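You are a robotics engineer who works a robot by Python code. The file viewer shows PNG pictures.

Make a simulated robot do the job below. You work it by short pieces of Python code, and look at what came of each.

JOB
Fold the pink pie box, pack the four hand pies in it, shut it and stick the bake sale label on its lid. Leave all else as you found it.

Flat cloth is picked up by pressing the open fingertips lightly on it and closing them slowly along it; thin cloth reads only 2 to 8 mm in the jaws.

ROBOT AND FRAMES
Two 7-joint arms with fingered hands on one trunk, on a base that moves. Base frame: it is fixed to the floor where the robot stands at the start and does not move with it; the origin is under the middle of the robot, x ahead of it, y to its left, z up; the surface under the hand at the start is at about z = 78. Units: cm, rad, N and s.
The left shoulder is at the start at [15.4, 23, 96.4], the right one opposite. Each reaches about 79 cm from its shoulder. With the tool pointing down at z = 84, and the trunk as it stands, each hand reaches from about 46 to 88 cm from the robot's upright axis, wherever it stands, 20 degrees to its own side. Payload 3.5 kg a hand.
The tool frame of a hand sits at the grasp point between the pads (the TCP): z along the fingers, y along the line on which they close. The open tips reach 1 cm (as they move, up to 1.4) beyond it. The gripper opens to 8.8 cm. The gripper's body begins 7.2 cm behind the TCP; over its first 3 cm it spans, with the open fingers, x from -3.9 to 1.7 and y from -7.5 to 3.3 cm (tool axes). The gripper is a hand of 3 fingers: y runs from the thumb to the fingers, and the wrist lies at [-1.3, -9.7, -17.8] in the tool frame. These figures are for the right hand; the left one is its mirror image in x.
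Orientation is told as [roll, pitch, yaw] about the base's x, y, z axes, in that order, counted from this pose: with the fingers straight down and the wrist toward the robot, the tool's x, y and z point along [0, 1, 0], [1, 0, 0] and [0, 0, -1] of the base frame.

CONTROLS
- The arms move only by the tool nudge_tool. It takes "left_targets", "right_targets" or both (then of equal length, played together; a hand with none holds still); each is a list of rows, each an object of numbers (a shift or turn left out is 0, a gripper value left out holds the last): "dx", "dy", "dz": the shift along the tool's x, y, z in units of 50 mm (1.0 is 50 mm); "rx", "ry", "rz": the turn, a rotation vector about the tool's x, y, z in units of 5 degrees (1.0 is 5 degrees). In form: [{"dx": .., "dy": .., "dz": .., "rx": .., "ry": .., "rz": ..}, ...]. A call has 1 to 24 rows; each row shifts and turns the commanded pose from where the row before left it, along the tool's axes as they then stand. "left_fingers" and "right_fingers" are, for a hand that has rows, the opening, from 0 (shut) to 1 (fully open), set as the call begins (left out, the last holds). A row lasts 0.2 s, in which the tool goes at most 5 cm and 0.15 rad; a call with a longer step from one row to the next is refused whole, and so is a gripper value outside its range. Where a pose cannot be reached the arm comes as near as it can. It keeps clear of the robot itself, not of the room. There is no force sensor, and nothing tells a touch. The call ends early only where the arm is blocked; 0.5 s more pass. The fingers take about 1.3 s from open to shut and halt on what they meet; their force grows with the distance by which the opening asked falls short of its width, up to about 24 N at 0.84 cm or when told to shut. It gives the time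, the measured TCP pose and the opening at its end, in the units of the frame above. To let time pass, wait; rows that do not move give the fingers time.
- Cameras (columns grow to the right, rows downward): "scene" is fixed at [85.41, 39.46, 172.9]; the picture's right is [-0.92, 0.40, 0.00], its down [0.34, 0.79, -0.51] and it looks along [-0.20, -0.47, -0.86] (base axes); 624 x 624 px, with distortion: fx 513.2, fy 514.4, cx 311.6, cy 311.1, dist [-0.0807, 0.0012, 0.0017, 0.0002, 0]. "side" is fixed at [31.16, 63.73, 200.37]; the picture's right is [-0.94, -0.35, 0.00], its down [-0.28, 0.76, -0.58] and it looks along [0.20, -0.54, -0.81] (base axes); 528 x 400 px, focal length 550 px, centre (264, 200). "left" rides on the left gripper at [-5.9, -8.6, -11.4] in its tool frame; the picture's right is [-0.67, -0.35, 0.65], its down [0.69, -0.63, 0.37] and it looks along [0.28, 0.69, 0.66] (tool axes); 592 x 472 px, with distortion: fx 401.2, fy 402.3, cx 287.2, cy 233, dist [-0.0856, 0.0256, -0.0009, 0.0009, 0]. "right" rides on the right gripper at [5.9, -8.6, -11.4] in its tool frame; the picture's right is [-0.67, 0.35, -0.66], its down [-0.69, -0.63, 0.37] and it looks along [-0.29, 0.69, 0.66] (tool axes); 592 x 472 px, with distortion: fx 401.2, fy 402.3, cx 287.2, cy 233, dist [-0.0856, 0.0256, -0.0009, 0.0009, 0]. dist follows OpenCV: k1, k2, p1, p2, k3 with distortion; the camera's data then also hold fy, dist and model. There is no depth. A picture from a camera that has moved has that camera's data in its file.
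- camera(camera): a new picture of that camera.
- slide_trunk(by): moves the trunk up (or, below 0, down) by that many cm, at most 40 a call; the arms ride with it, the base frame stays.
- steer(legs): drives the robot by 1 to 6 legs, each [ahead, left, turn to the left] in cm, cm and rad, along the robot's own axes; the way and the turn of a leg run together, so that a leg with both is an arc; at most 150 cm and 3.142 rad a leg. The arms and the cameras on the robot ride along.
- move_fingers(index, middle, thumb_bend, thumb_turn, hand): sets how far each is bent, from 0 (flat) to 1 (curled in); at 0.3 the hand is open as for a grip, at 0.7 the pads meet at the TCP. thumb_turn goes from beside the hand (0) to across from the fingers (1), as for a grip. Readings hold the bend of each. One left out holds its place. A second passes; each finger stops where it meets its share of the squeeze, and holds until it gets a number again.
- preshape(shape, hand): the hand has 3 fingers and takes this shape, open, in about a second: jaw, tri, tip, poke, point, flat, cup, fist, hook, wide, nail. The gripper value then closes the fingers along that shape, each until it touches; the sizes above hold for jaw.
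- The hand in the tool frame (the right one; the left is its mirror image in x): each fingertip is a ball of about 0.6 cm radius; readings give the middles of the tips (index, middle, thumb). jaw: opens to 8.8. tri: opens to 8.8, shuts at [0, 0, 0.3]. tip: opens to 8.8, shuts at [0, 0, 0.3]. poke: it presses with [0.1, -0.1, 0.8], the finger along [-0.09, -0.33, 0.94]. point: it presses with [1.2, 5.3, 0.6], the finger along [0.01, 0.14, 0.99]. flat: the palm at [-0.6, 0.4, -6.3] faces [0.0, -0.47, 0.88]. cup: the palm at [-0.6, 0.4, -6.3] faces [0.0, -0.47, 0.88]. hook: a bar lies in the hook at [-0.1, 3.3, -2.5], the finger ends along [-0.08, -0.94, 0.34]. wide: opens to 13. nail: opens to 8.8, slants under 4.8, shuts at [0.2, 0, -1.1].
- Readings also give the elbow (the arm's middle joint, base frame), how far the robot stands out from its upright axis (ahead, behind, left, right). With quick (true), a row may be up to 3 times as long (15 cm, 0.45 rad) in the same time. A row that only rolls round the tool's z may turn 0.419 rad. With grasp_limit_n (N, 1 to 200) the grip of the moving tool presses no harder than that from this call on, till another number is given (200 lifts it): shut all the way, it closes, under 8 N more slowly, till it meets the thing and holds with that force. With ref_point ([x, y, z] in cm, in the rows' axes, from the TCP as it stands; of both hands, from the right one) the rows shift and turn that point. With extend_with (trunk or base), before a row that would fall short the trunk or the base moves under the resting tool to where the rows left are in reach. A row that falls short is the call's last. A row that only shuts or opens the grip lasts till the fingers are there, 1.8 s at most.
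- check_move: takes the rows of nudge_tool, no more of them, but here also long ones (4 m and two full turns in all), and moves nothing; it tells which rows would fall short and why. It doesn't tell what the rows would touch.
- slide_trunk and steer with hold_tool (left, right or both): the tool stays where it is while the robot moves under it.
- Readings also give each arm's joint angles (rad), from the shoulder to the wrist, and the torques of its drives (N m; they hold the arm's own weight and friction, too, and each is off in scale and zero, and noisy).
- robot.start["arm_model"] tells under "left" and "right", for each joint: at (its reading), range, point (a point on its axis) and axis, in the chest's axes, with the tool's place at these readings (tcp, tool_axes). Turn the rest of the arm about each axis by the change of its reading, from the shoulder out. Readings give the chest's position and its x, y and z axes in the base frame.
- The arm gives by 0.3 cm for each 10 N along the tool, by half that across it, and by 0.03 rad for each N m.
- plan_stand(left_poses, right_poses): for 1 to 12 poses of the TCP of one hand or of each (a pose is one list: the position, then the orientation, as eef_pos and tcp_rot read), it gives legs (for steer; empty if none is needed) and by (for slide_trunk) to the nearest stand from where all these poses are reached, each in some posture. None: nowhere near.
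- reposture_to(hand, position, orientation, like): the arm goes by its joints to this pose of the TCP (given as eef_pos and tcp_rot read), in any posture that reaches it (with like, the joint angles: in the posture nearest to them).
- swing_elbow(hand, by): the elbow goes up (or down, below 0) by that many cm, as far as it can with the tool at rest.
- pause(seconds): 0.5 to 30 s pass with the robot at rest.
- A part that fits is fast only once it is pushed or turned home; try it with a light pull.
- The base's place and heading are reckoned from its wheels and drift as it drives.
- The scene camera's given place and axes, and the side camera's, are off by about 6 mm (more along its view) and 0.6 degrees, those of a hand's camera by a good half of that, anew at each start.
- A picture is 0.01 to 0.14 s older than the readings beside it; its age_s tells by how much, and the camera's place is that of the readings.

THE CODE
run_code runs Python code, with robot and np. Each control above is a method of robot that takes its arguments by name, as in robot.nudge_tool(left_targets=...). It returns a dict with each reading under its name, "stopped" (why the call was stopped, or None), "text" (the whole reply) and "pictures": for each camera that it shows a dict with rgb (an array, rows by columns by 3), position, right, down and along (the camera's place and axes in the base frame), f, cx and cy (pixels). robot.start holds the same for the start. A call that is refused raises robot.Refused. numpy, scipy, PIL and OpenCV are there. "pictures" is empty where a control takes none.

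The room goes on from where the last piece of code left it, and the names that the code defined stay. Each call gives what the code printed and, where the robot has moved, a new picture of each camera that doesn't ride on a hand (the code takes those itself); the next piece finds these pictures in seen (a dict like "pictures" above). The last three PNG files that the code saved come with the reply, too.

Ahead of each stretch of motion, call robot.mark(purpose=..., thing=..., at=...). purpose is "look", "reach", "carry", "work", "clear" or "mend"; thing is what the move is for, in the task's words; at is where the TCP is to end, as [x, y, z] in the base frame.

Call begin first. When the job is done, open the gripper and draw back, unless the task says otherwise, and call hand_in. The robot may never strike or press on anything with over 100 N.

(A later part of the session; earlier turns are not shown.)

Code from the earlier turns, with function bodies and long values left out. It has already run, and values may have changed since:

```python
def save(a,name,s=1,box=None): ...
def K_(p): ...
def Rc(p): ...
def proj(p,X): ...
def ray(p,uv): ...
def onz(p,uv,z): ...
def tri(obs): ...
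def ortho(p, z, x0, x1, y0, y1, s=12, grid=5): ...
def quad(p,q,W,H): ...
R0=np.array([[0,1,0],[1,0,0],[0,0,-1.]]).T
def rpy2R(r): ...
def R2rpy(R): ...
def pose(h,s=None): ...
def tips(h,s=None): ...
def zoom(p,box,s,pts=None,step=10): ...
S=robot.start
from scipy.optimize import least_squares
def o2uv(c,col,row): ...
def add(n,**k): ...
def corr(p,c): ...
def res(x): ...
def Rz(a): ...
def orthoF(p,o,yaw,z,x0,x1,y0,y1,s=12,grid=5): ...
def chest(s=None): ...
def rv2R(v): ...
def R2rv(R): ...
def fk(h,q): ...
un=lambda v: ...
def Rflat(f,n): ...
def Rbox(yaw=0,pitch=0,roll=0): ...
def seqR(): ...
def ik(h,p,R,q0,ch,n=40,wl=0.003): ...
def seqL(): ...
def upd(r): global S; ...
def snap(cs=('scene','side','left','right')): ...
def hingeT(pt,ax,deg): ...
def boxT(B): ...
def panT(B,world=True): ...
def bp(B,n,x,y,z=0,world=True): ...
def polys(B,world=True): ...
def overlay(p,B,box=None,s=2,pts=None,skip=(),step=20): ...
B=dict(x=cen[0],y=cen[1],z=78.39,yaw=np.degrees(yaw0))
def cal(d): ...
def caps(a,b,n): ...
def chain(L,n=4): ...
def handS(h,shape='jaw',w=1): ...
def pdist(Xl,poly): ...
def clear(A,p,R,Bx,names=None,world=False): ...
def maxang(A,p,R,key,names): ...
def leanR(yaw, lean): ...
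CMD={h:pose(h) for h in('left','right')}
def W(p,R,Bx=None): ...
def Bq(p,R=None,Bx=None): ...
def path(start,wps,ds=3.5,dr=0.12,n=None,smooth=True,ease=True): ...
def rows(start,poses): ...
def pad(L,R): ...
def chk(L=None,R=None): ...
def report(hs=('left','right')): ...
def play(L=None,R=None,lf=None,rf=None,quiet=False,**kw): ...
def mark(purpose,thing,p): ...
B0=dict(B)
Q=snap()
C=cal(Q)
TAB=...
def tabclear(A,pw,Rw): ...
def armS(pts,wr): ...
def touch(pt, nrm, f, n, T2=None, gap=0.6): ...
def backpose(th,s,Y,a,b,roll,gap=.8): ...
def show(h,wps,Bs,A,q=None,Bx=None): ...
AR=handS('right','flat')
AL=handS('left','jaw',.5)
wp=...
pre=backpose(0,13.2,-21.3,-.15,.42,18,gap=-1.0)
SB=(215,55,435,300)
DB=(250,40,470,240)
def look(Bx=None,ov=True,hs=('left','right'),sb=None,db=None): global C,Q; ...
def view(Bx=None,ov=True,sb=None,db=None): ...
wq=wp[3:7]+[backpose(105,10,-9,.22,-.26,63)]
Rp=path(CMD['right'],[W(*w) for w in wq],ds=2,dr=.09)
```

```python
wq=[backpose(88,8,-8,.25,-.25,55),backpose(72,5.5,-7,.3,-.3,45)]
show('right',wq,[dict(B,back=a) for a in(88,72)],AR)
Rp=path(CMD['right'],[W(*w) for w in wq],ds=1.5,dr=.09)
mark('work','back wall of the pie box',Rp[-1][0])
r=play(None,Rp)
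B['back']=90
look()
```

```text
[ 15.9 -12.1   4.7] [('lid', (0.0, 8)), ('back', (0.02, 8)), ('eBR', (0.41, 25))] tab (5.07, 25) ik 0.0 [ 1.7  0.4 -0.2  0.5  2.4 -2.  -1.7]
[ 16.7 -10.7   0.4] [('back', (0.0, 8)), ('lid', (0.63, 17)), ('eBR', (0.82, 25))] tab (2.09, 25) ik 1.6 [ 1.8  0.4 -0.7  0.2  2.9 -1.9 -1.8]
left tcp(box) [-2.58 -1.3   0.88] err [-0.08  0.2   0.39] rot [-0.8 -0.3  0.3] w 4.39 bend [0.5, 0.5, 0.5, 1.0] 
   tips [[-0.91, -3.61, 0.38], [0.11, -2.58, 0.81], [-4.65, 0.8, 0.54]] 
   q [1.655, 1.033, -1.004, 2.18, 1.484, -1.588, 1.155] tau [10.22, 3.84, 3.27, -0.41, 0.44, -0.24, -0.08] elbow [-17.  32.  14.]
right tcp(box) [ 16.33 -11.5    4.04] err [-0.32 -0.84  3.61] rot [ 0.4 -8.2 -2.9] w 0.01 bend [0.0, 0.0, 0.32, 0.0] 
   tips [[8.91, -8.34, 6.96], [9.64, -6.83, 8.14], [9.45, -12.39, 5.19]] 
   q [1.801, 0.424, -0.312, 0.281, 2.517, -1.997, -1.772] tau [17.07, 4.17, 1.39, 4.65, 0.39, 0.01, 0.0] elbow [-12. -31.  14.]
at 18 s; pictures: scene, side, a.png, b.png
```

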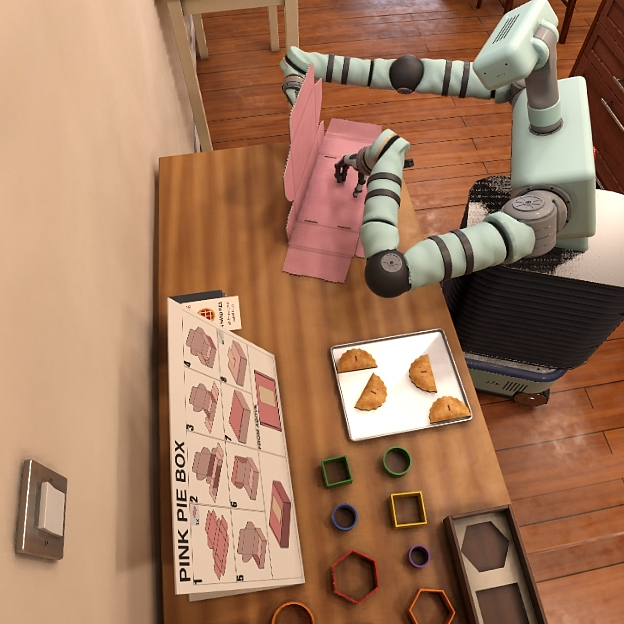

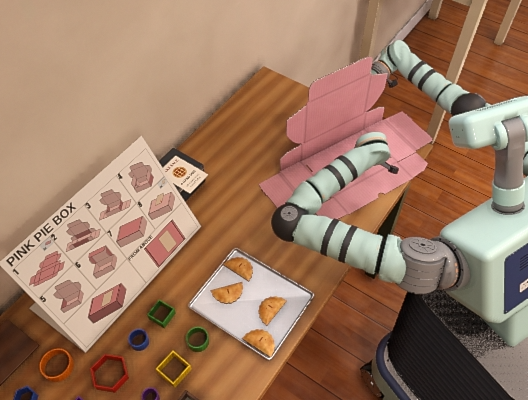

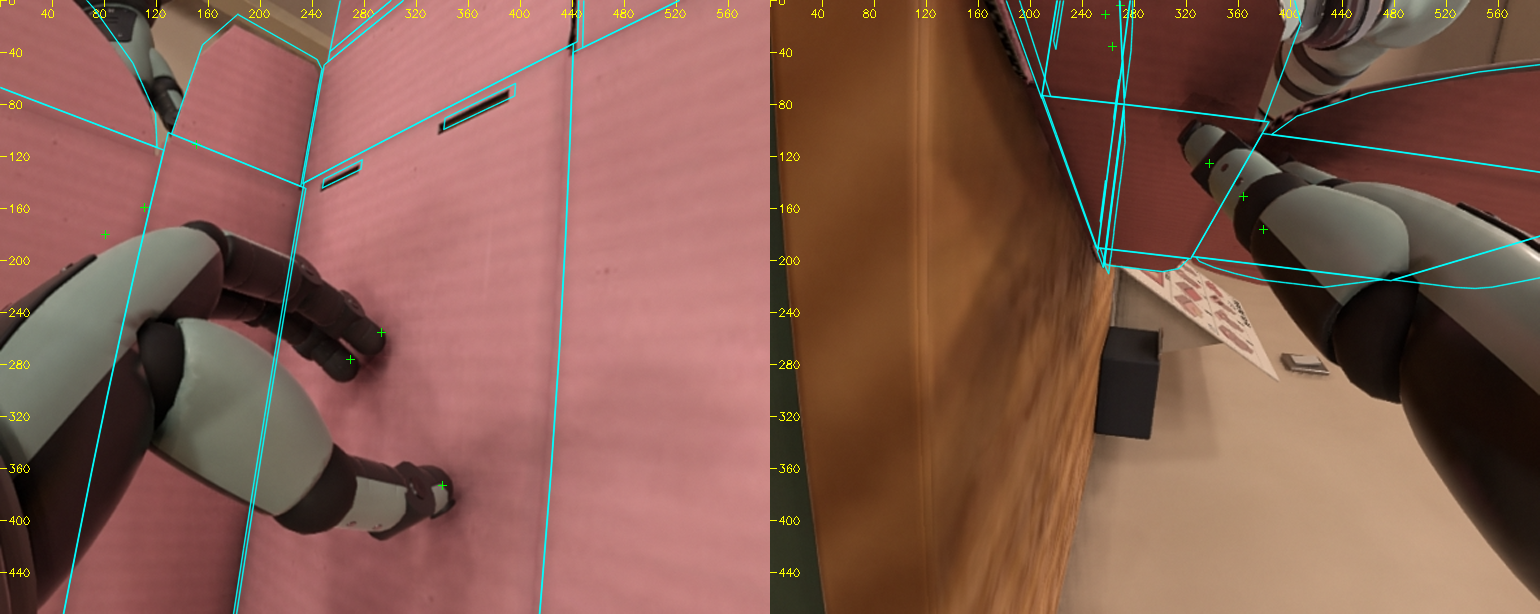

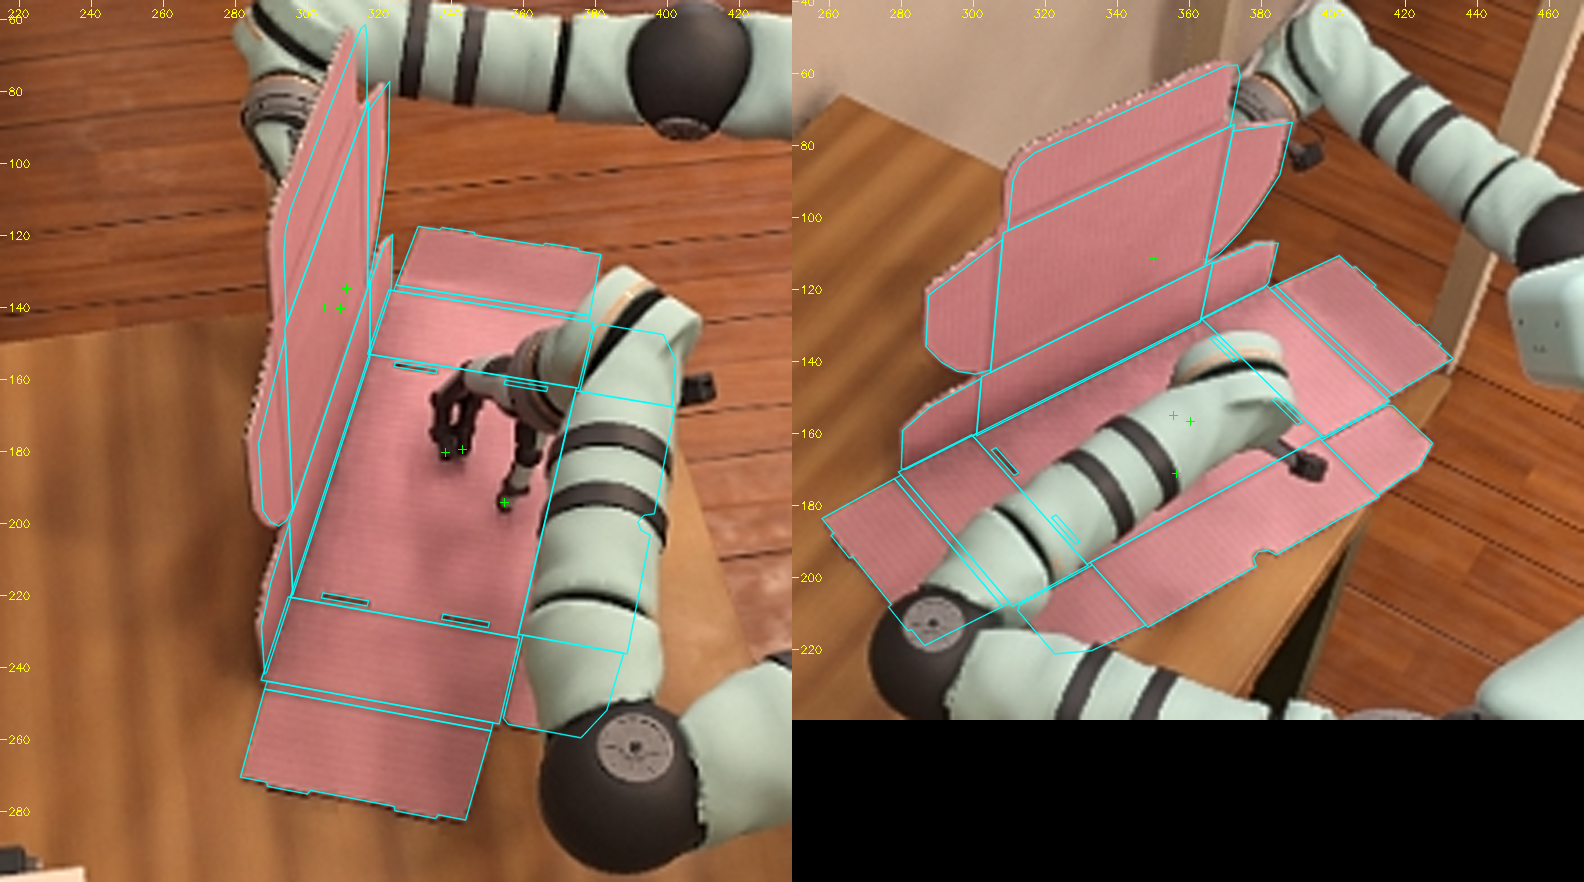

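```python
print(S['text'][:900]); print([k for k in S if k not in robot.start])
def fit(obs,keys,Bx=None,Cx=None,prior=None):
    # obs: (cam,panel,x,y,(u,v)[,z])
    Bx=dict(Bx or B); Cx=Cx or C
    def f(x):
        Bi={**Bx,**dict(zip(keys,x))}; T=panT(Bi); r=[]
        for o in obs:
            c,n,a,b,uv=o[:5]; X=(T[n]@[a,b,o[5] if len(o)>5 else -.1,1])[:3]
            r+=list((proj(Cx[c],X)[0]-uv)/(0.5 if c in('scene','side') else 2))
        return np.r_[r,0.01*(x-x0)]
    x0=np.array([Bx.get(k,0) for k in keys],float); s=least_squares(f,x0)
    print(dict(zip(keys,s.x.round(2))),'res',s.fun[:-len(keys)].round(1)); return {**Bx,**dict(zip(keys,map(float,s.x)))}
view(dict(B,back=88,lid=0))
```

```text
time: 18.2
left_eef_pos: [41.32, -40.52, 79.33]
left_tcp_rot: [0.204, -0.014, -1.42]
left_width: 4.39
left_shape: jaw
left_bend: [0.5, 0.5, 0.5, 1.0]
left_fingertips: [[-0.56, 2.8, 0.43], [0.94, 2.81, 0.31], [-0.02, -2.96, 0.3]]
left_joint angles: [1.655, 1.033, -1.004, 2.18, 1.484, -1.588, 1.155]
left_joint torques: [10.22, 3.84, 3.27, -0.41, 0.44, -0.24, -0.08]
left_elbow: [49.9, -5.31, 92.87]
right_eef_pos: [50.4, -59.99, 82.49]
right_tcp_rot: [-0.89, -0.282, 1.794]
right_width: 0.01
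right_shape: flat
right_bend: [0.0, 0.0, 0.32, 0.0]
right_fingertips: [[1.01, 8.2, -2.3], [-0.8, 8.94, -1.68], [3.39, 4.79, -3.88]]
right_joint angles: [1.801, 0.424, -0.312, 0.281, 2.517, -1.997, -1.772]
right_joint torques: [17.07, 4.17, 1.39, 4.65, 0.39, 0.01, 0.0]
right_elbow: [16.21, -59.02, 92.43]
right hand out of reach, approached as far as the arm can: row 5 (row 5: the arm is stretched; short by
['right hand out of reach, approached as far as the arm can', "right joints allow a turn about the tool's z of"]
at 18 s; pictures: a.png, b.png
```

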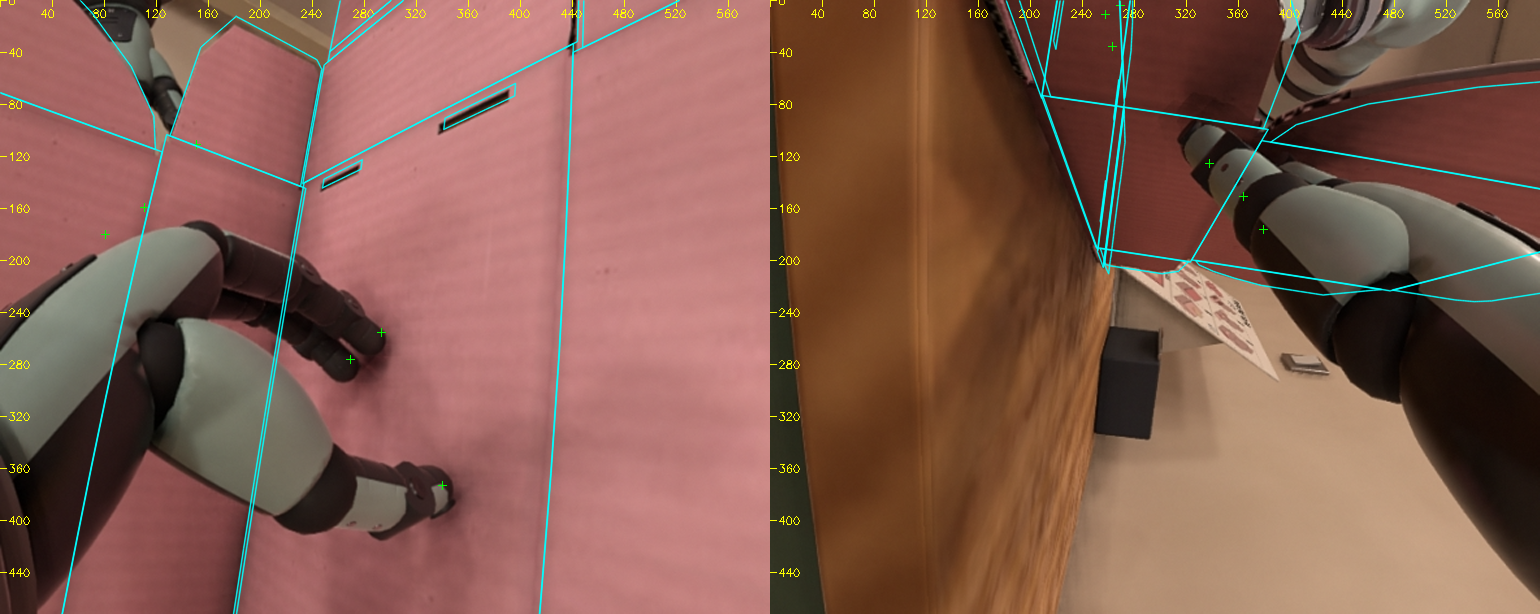

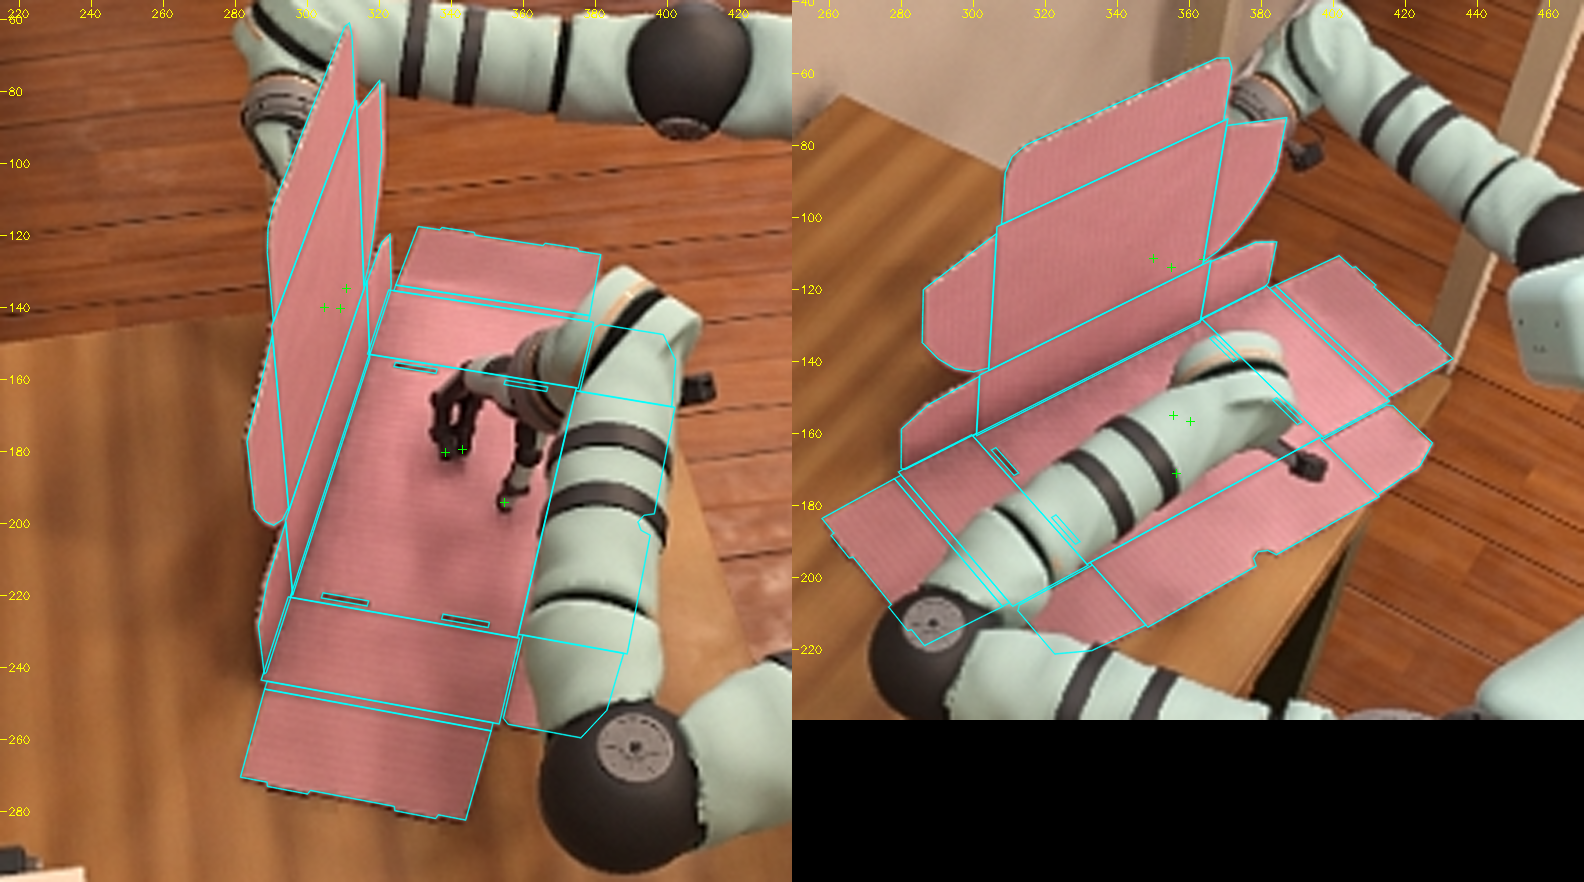

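```python
B.update(back=88,lid=0)
CMD['right']=pose('right')
def play(L=None,R=None,lf=None,rf=None,quiet=False,**kw):
    L,R=pad(L,R); n=len(L or R); nch=-(-n//24); m=-(-n//nch)
    for i in range(0,n,m):
        k=dict(kw)
        for h,X,f in(('left',L,lf),('right',R,rf)):
            if X:
                k[h+'_targets']=rows(CMD[h],X[i:i+m])
                if f is not None and i==0: k[h+'_fingers']=f
        r=upd(robot.nudge_tool(**k))
        for h,X in(('left',L),('right',R)):
            if X: CMD[h]=X[i:i+m][-1]
        ex={k_:v for k_,v in r.items() if k_ not in robot.start}
        if ex: print('EXTRA',ex)
        if r['stopped'] or any('reach' in k_ for k_ in ex):
            for h,X in(('left',L),('right',R)):
                if X: CMD[h]=pose(h)
            break
    if not quiet: report()
    return r
w1=backpose(88,3.2,-6.5,.14,-.45,72,gap=1.2)
w2=(w1[0]+[-3.7,0,0],w1[1])
show('right',[w1],[B],AR)
Rp=path(CMD['right'],[W(*w1)],n=5); Rp+=path(Rp[-1],[W(*w2)],n=6)
pl,Rl=Bq(*CMD['left'])
Lp=path(CMD['left'],[W(pl+[0,0,1.2],Rl)],n=2); Lp+=path(Lp[-1],[W([-2.7,3.6,1.9],Rl)],n=6)
r=chk(Lp,Rp)
if 'every row is in reach' in r:
    mark('work','pink pie box',Rp[-1][0])
    r=play(Lp,Rp)
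    o=W((-3,0,0),R0)[0]; B1=dict(B,x=o[0],y=o[1])
    look(B1)
```

```text
[ 16.4 -10.8   2.8] [('back', (0.4, 8)), ('eBR', (0.93, 3)), ('lid', (1.26, 11))] tab (1.04, 25) ik 0.0 [ 1.5  0.5 -0.3  0.9  2.2 -1.7 -1.9]
every row is in reach
left fingertips at the last pose, as now bent (base frame): [[44.1, -39.1, 80.0], [45.5, -38.9, 80.4], [43.8, -33.4, 80.2]]
right fingertips at the last pose, as now bent (base frame): [[43.4, -49.8, 80.7], [44.7, -48.7, 82.0], [41.7, -53.8, 79.8]]
EXTRA {"left joints allow a turn about the tool's z of": [1.92, -1.222], "right joints allow a turn about the tool's z of": [2.443, -6.283]}
left tcp(box) [-2.93  3.87  1.98] err [-0.23  0.27  0.08] rot [-0.3  0.3  0.3] w 4.39 bend [0.5, 0.5, 0.5, 1.0] 
   tips [[-1.27, 1.57, 1.45], [-0.24, 2.59, 1.87], [-5.01, 5.98, 1.68]] 
   q [1.597, 1.215, -0.929, 2.238, 1.56, -1.511, 1.026] tau [15.85, 4.37, 7.94, -0.56, -0.01, 0.05, 0.03] elbow [-20.  36.  16.]
right tcp(box) [ 12.59 -11.01   2.76] err [-0.12 -0.19  0.01] rot [-0.1 -0.1 -0.5] w 8.07 bend [0.0, 0.0, 0.32, 0.0] 
   tips [[4.91, -7.42, 2.28], [5.1, -5.85, 3.59], [5.72, -11.73, 1.42]] 
   q [1.393, 0.559, -0.312, 1.229, 2.168, -1.63, -1.745] tau [16.04, 4.59, 3.9, 3.6, 0.46, 0.32, -0.05] elbow [-15. -39.   4.]
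at 21 s; pictures: scene, side, a.png, b.png
```

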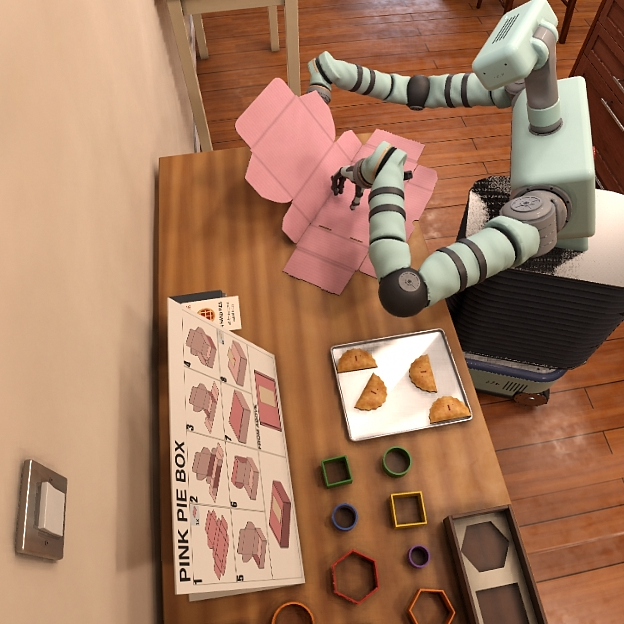

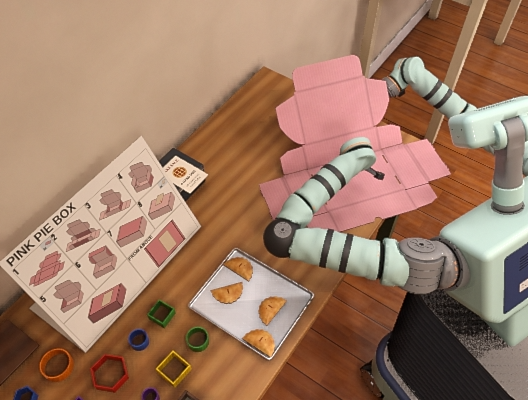

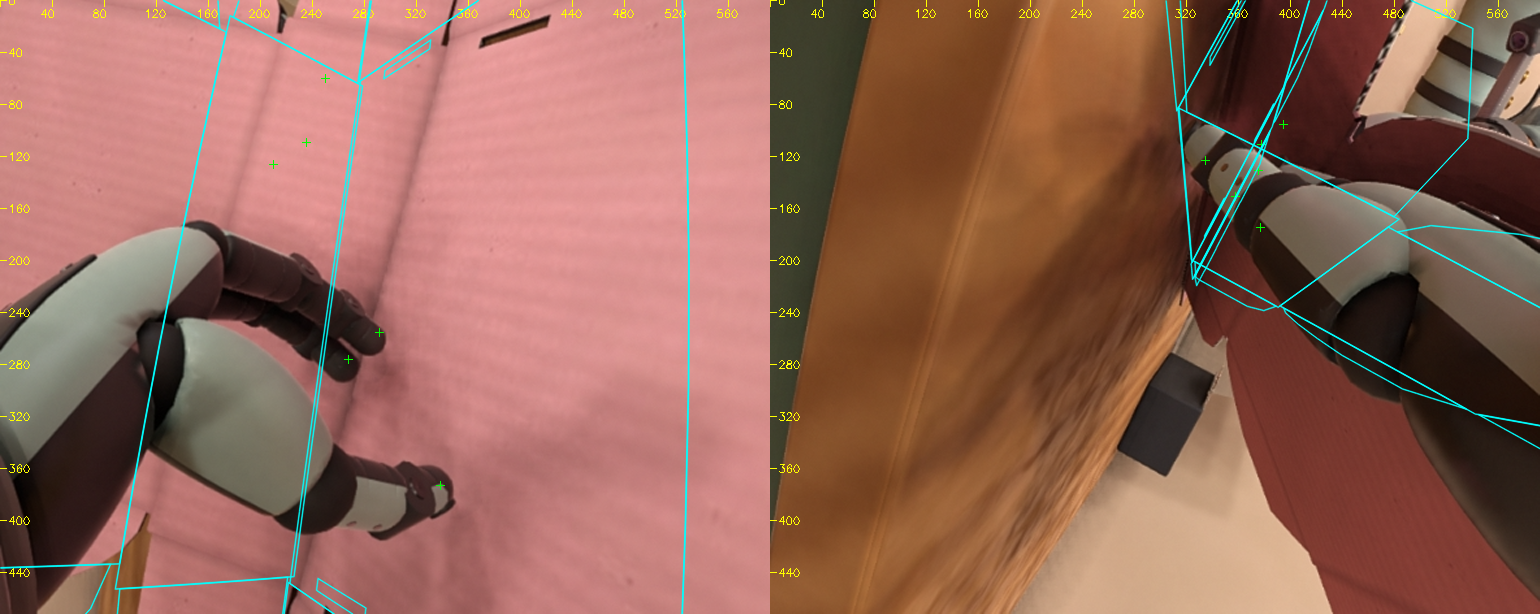

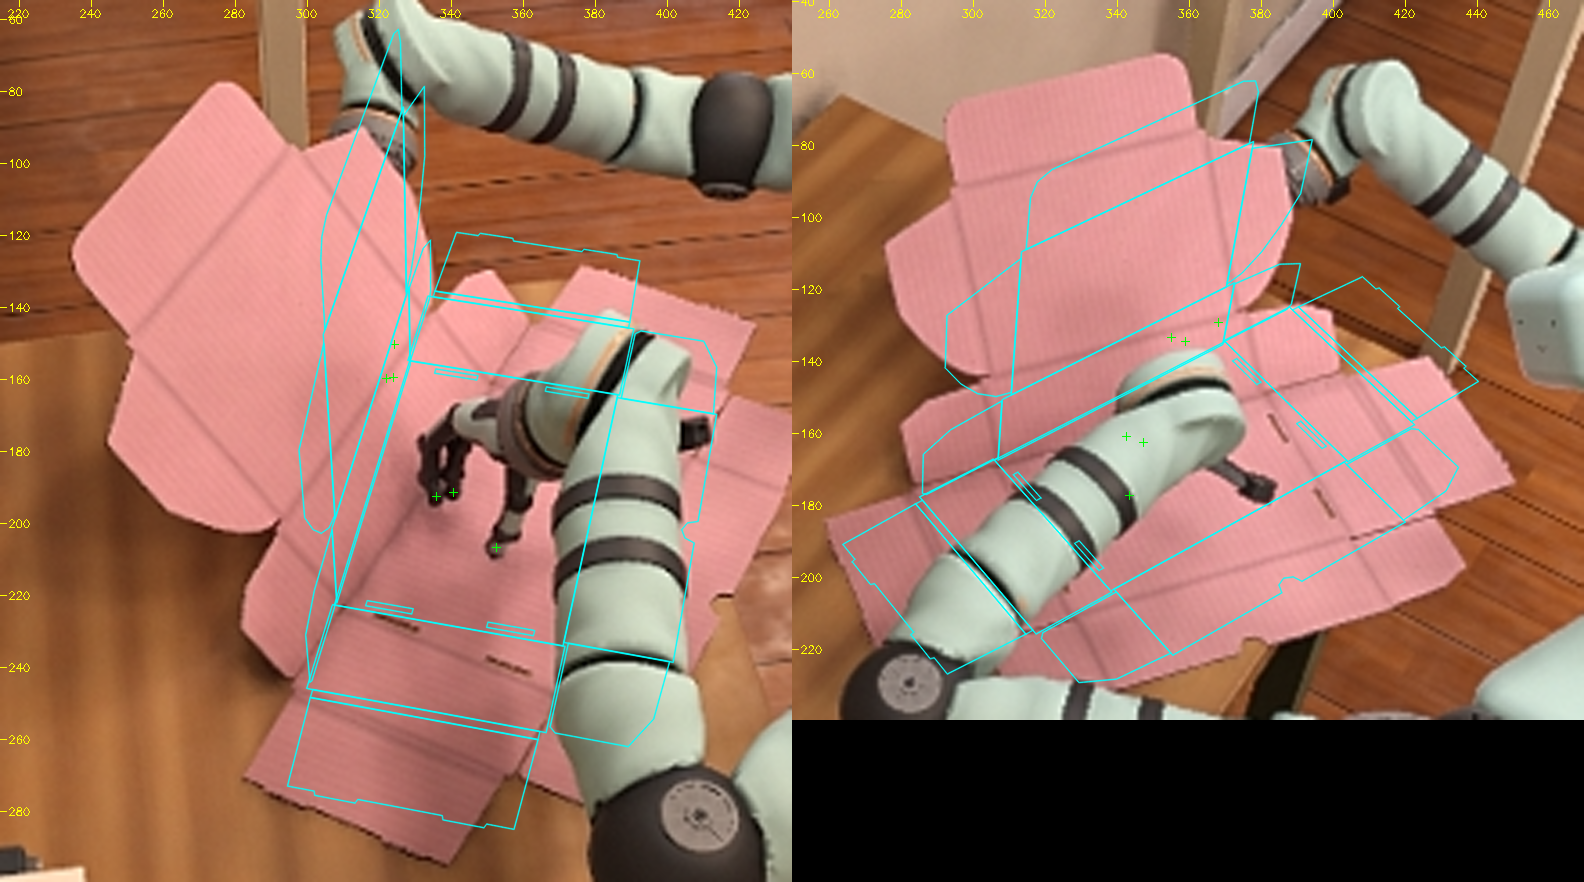

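```python
sp=lambda a,b:(SB[0]+(a+.5)/3.6-.5,SB[1]+(b+.5)/3.6-.5)
dp=lambda a,b:(DB[0]+(a-792+.5)/3.6-.5,DB[1]+(b+.5)/3.6-.5)
lp=lambda a,b:((a+.5)/1.3-.5,(b+.5)/1.3-.5)
rp=lambda a,b:((a-770+.5)/1.3-.5,(b+.5)/1.3-.5)
obs=[('scene','base',4.05,11.18,sp(396,622)),('scene','base',-4.05,11.18,sp(507,664)),('scene','iL',7.1,26.5,sp(244,776)),('scene','iL',-7.1,26.5,sp(448,862)),
('scene','iR',7.1,-26.5,sp(581,266)),('scene','iR',-7.1,-26.5,sp(756,323)),('side','base',4.05,-11.18,dp(1279,428)),('side','base',-4.05,-11.18,dp(1324,503)),('side','iR',-7.1,-26.5,dp(1514,483)),('side','iR',7.1,-26.5,dp(1432,356)),('side','iL',7.1,26.5,dp(826,521)),
('left','base',4.05,-11.18,lp(514,31)),('scene','flL',26.8,17,sp(108,443)),('scene','flR',26.8,-17,sp(363,126)),('side','flL',26.8,17,dp(885,246)),('side','flR',26.8,-17,dp(1283,148)),
('scene','eBL',12.95,18.8,sp(241,632)),('scene','eBR',12.95,-18.8,sp(490,269)),('side','eBL',12.95,18.8,dp(900,428))]
B=fit(obs,['x','y','yaw','back','lid','iR','oR'][:5])
print(Bq(np.array([B['x'],B['y'],B['z']]),Bx=B0))
report(); print(sorted(clear(AR,*Bq(*pose('right')),B).items(),key=lambda k:k[1][0])[:3])
print('table',Bq(np.c_[TAB,np.full(4,78.4)]).round(1),'robot',Bq([-6.78,-12.9,78.4]))
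view()
```

```text
{'x': np.float64(40.51), 'y': np.float64(-35.31), 'yaw': np.float64(-50.52), 'back': np.float64(45.22), 'lid': np.float64(2.57)} res [ 0.5  0.3  1.5  1.5 -0.3  0.6  1.5  1.5 -0.5 -0.6  0.3  0.6 -0.5  0.2
  0.2  0.1  1.2 -0.3 -2.   0.1 -1.2 -0.6  1.3 -1.1 -0.1 -0.4  0.2 -0.7
 -1.2 -0.9 -0.6 -0.6 -0.8 -2.8 -0.3 -0.5 -0.5 -2.1]
[-6.3361031   2.38680292  0.06      ]
left tcp(box) [2.95 2.25 1.98] err [-0.29  0.2   0.08] rot [-0.3  0.2  0.3] w 4.39 bend [0.5, 0.5, 0.5, 1.0] 
   tips [[5.12, 0.42, 1.45], [5.87, 1.65, 1.87], [0.43, 3.8, 1.68]] 
   q [1.597, 1.215, -0.929, 2.238, 1.56, -1.511, 1.026] tau [15.85, 4.37, 7.94, -0.56, -0.01, 0.05, 0.03] elbow [-21.  29.  16.]
right tcp(box) [21.58 -8.47  2.76] err [-0.07 -0.21  0.01] rot [-0.1 -0.2 -0.5] w 8.07 bend [0.0, 0.0, 0.32, 0.0] 
   tips [[13.26, -6.83, 2.28], [13.07, -5.26, 3.59], [15.09, -10.82, 1.42]] 
   q [1.393, 0.559, -0.312, 1.229, 2.168, -1.63, -1.745] tau [16.04, 4.59, 3.9, 3.6, 0.46, 0.32, -0.05] elbow [  1. -42.   4.]
[('flR', (0.13, 9)), ('lid', (0.22, 11)), ('back', (0.46, 16))]
table [[  4.1 -27.   -0. ]
 [ 53.9   9.1  -0. ]
 [-28.3 122.4  -0. ]
 [-78.   86.3  -0. ]] robot [-47.36501718 -22.25060093  -0.05      ]
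at 21 s; pictures: a.png, b.png
```

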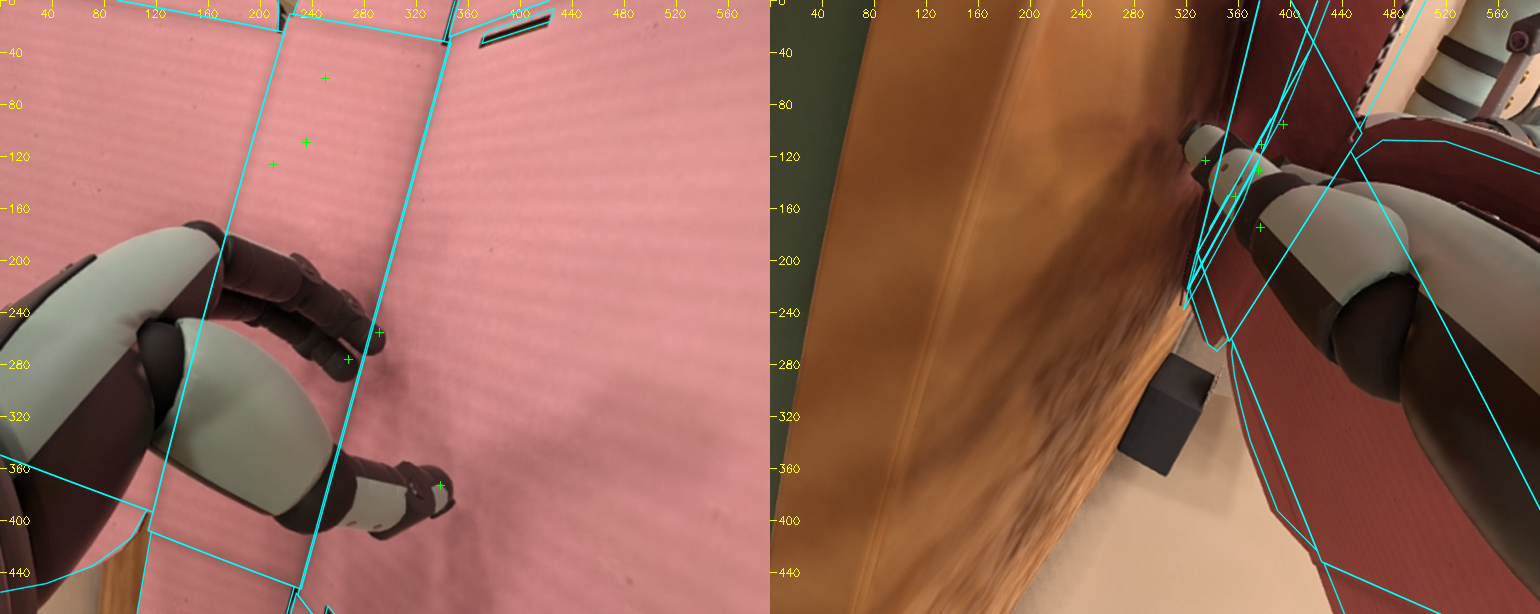

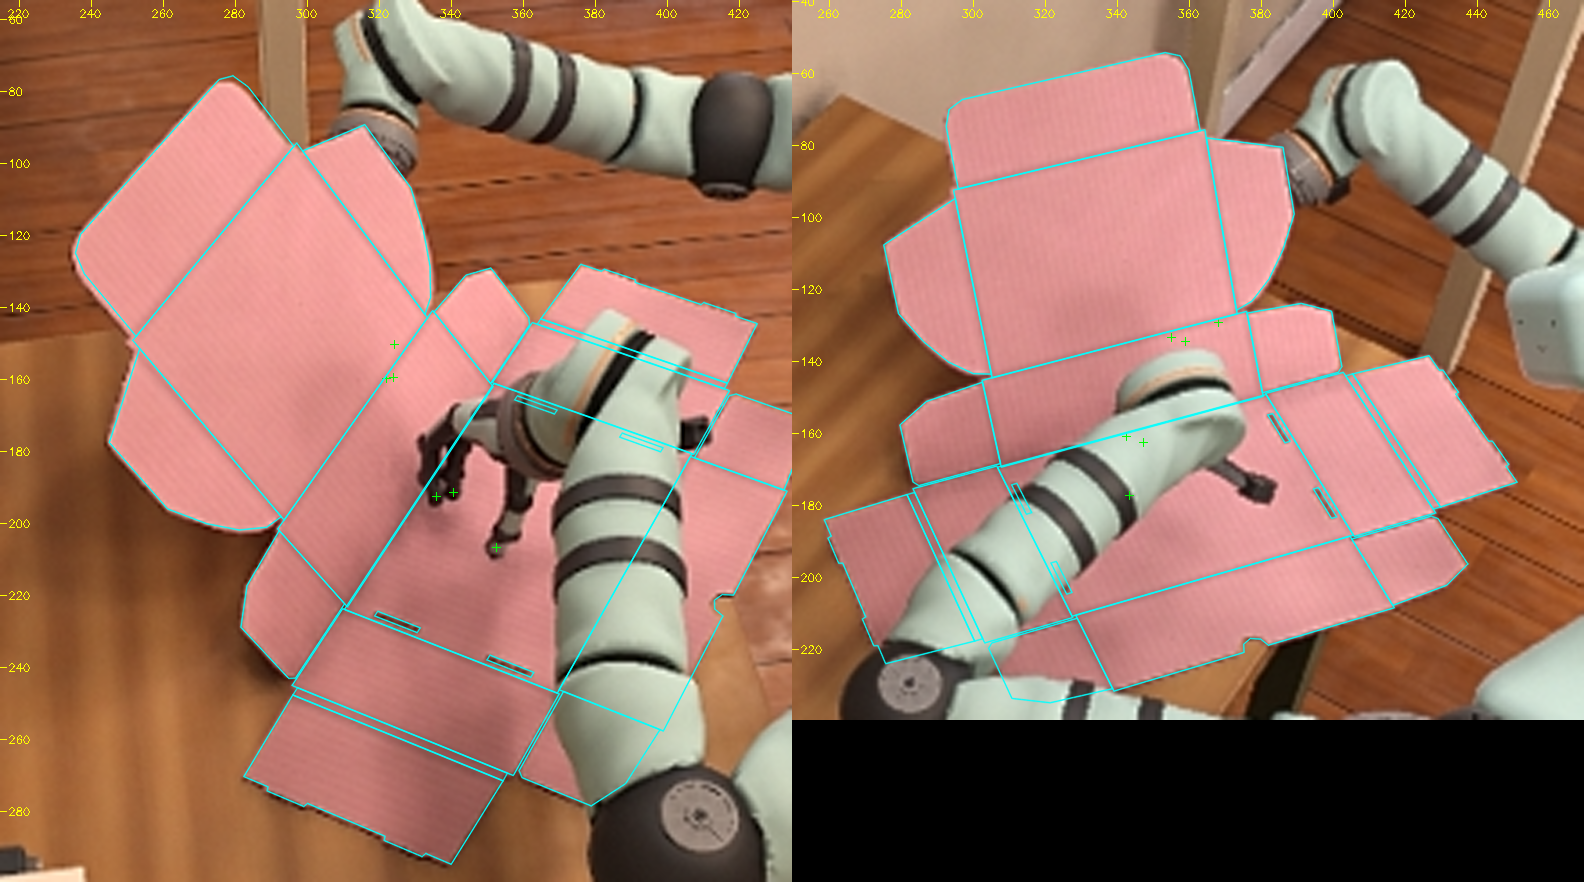

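```python
pl,Rl=Bq(*CMD['left']); 
tgt=np.array([0,23.0,0.55])
for a in(90,130,150,170): print(a,sorted(clear(AL,tgt+[0,0,.4],Rl,dict(B,back=a),['back','lid','tuck','flL','eBL']).items(),key=lambda k:k[1][0])[:2])
Lp=path(CMD['left'],[W([1,12,3],Rl),W(tgt+[0,0,1.3],Rl)],ds=4); Lp+=path(Lp[-1],[W(tgt,Rl)],n=3)
wq=[backpose(52,8.5,-7,.35,-.2,70),backpose(70,9.5,-7,.35,-.2,70),backpose(90,10,-7,.35,-.2,72),backpose(110,10,-7,.4,-.25,78),backpose(130,10,-7,.5,-.25,88)]
show('right',wq,[dict(B,back=a,lid=0) for a in(52,70,90,110,130)],AR)
Rp=path(CMD['right'],[W(*w) for w in wq],ds=2,dr=.09)
r=chk(Lp,None); r2=chk(None,Rp)
if 'every row is in reach' in r:
    mark('mend','pink pie box',Lp[-1][0])
    r=play(Lp)
    look()
```

```text
90 [('eBL', (3.6, 15)), ('flL', (6.98, 12))]
130 [('eBL', (1.35, 15)), ('flL', (3.09, 37))]
150 [('eBL', (0.85, 5)), ('flL', (3.75, 43))]
170 [('eBL', (1.3, 7)), ('flL', (6.49, 3))]
[21.9 -8.9  3.1] [('lid', (-0.0, 17)), ('flR', (1.21, 13)), ('back', (1.24, 8))] tab (1.56, 25) ik 0.0 [ 1.3  0.4 -0.   1.1  2.3 -1.7 -1.9]
[19.8 -9.2  6. ] [('lid', (-0.0, 17)), ('flR', (1.2, 13)), ('back', (1.27, 8))] tab (4.74, 25) ik 0.0 [ 1.3  0.4 -0.   1.3  2.3 -1.6 -1.7]
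[16.4 -9.8  8.1] [('lid', (0.0, 8)), ('flR', (0.92, 5)), ('back', (1.36, 25))] tab (6.72, 25) ik 0.0 [ 1.2  0.5 -0.1  1.6  2.1 -1.6 -1.5]
[ 13.1 -10.1   9.2] [('lid', (-0.0, 8)), ('flR', (0.92, 25)), ('back', (1.08, 25))] tab (7.21, 25) ik 0.0 [ 1.2  0.5 -0.1  1.8  2.  -1.6 -1.3]
[ 10.  -10.1   9.5] [('lid', (-0.0, 8)), ('flR', (0.83, 25)), ('back', (1.11, 25))] tab (6.51, 25) ik 0.0 [ 1.2  0.6 -0.2  2.   1.9 -1.6 -1.3]
every row is in reach
left fingertips at the last pose, as now bent (base frame): [[58.2, -23.3, 78.6], [59.5, -23.1, 79.0], [57.8, -17.6, 78.8]]
every row is in reach
right fingertips at the last pose, as now bent (base frame): [[35.6, -41.9, 85.7], [36.6, -40.6, 87.1], [33.4, -45.7, 85.1]]
EXTRA {"left joints allow a turn about the tool's z of": [1.571, -1.745]}
left tcp(box) [-0.17 23.19  0.98] err [-0.17  0.19  0.43] rot [-0.4 -0.3  0.3] w 4.4 bend [0.5, 0.5, 0.5, 1.0] 
   tips [[2.1, 21.5, 0.55], [2.75, 22.59, 0.89], [-2.69, 24.74, 0.66]] 
   q [1.147, 1.817, -0.744, 2.049, 1.888, -0.873, 0.051] tau [4.35, 8.23, 4.25, -0.43, 0.26, -0.33, -0.1] elbow [-38.  34.  22.]
right tcp(box) [21.51 -8.41  2.86] err [-0.15 -0.15  0.11] rot [-0.1 -0.1 -0.3] w 8.07 bend [0.0, 0.0, 0.32, 0.0] 
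   tips [[13.18, -6.79, 2.38], [13.14, -5.08, 3.73], [15.02, -10.77, 1.53]] 
   q [1.395, 0.557, -0.312, 1.22, 2.169, -1.632, -1.751] tau [14.84, 4.26, 3.73, 3.95, 0.36, 0.43, -0.02] elbow [  1. -42.   4.]
at 23 s; pictures: scene, side, a.png, b.png
```

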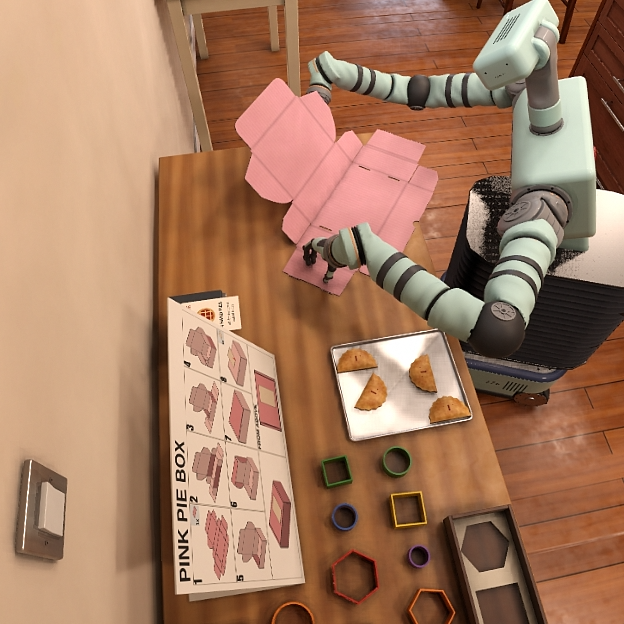

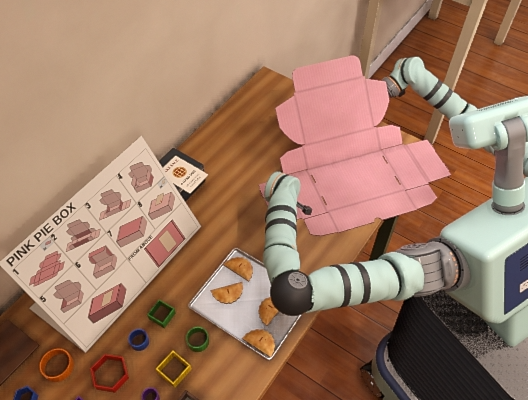

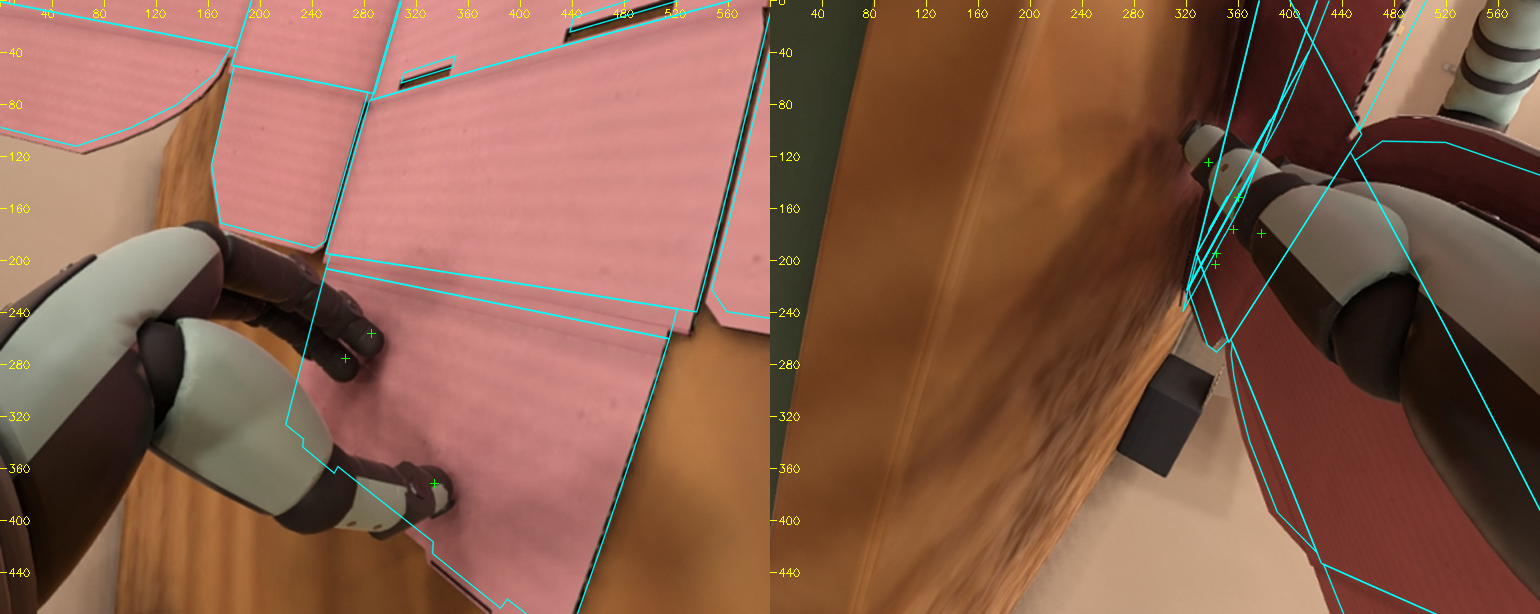

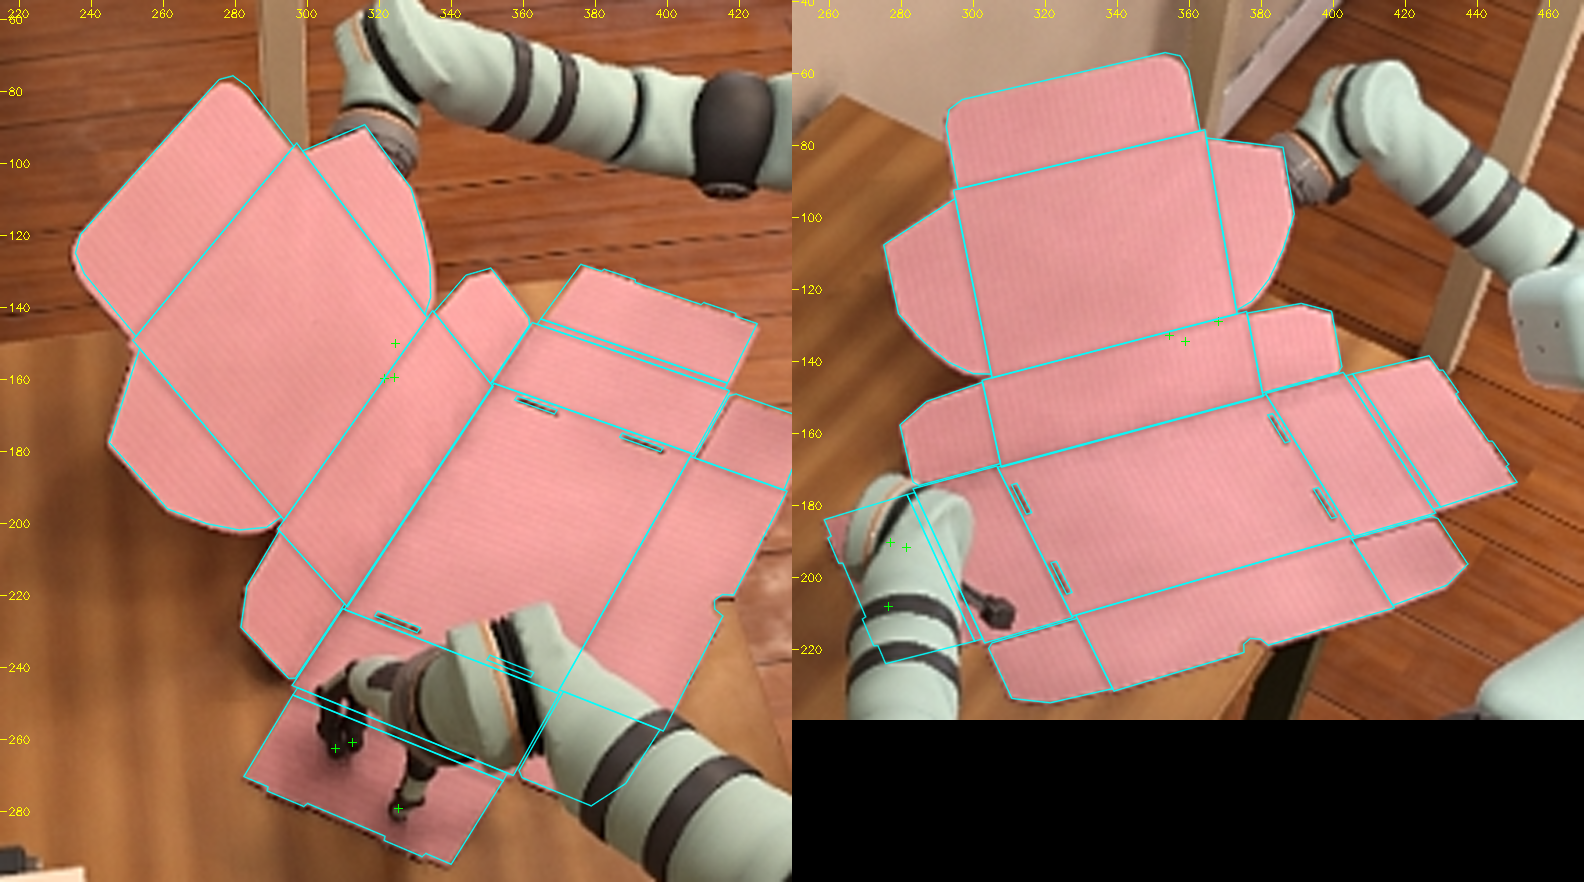

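```python
mark('work','back wall of the pie box',Rp[-1][0])
r=play(None,Rp)
B.update(back=130,lid=5)
look()
```

```text
EXTRA {"right joints allow a turn about the tool's z of": [1.92, -4.538]}
left tcp(box) [-0.18 23.16  1.01] err [-0.18  0.16  0.46] rot [-0.4 -0.4  0.3] w 4.35 bend [0.5, 0.5, 0.51, 1.0] 
   tips [[2.01, 21.32, 0.53], [2.74, 22.56, 0.93], [-2.51, 24.65, 0.72]] 
   q [1.147, 1.815, -0.742, 2.047, 1.89, -0.871, 0.049] tau [5.0, 8.28, 4.21, -0.48, 0.17, -0.31, -0.09] elbow [-38.  34.  22.]
right tcp(box) [  9.73 -10.26   9.49] err [-0.22 -0.17 -0.04] rot [-0.2 -0.5  0. ] w 8.07 bend [0.0, 0.0, 0.32, 0.0] 
   tips [[1.84, -8.0, 7.32], [1.44, -6.46, 8.72], [3.5, -12.12, 6.79]] 
   q [1.243, 0.738, -0.321, 1.993, 1.887, -1.433, -1.328] tau [11.88, 4.09, 4.13, 1.99, 0.38, 0.39, 0.0] elbow [ -1. -49.   2.]
at 27 s; pictures: scene, side, a.png, b.png
```

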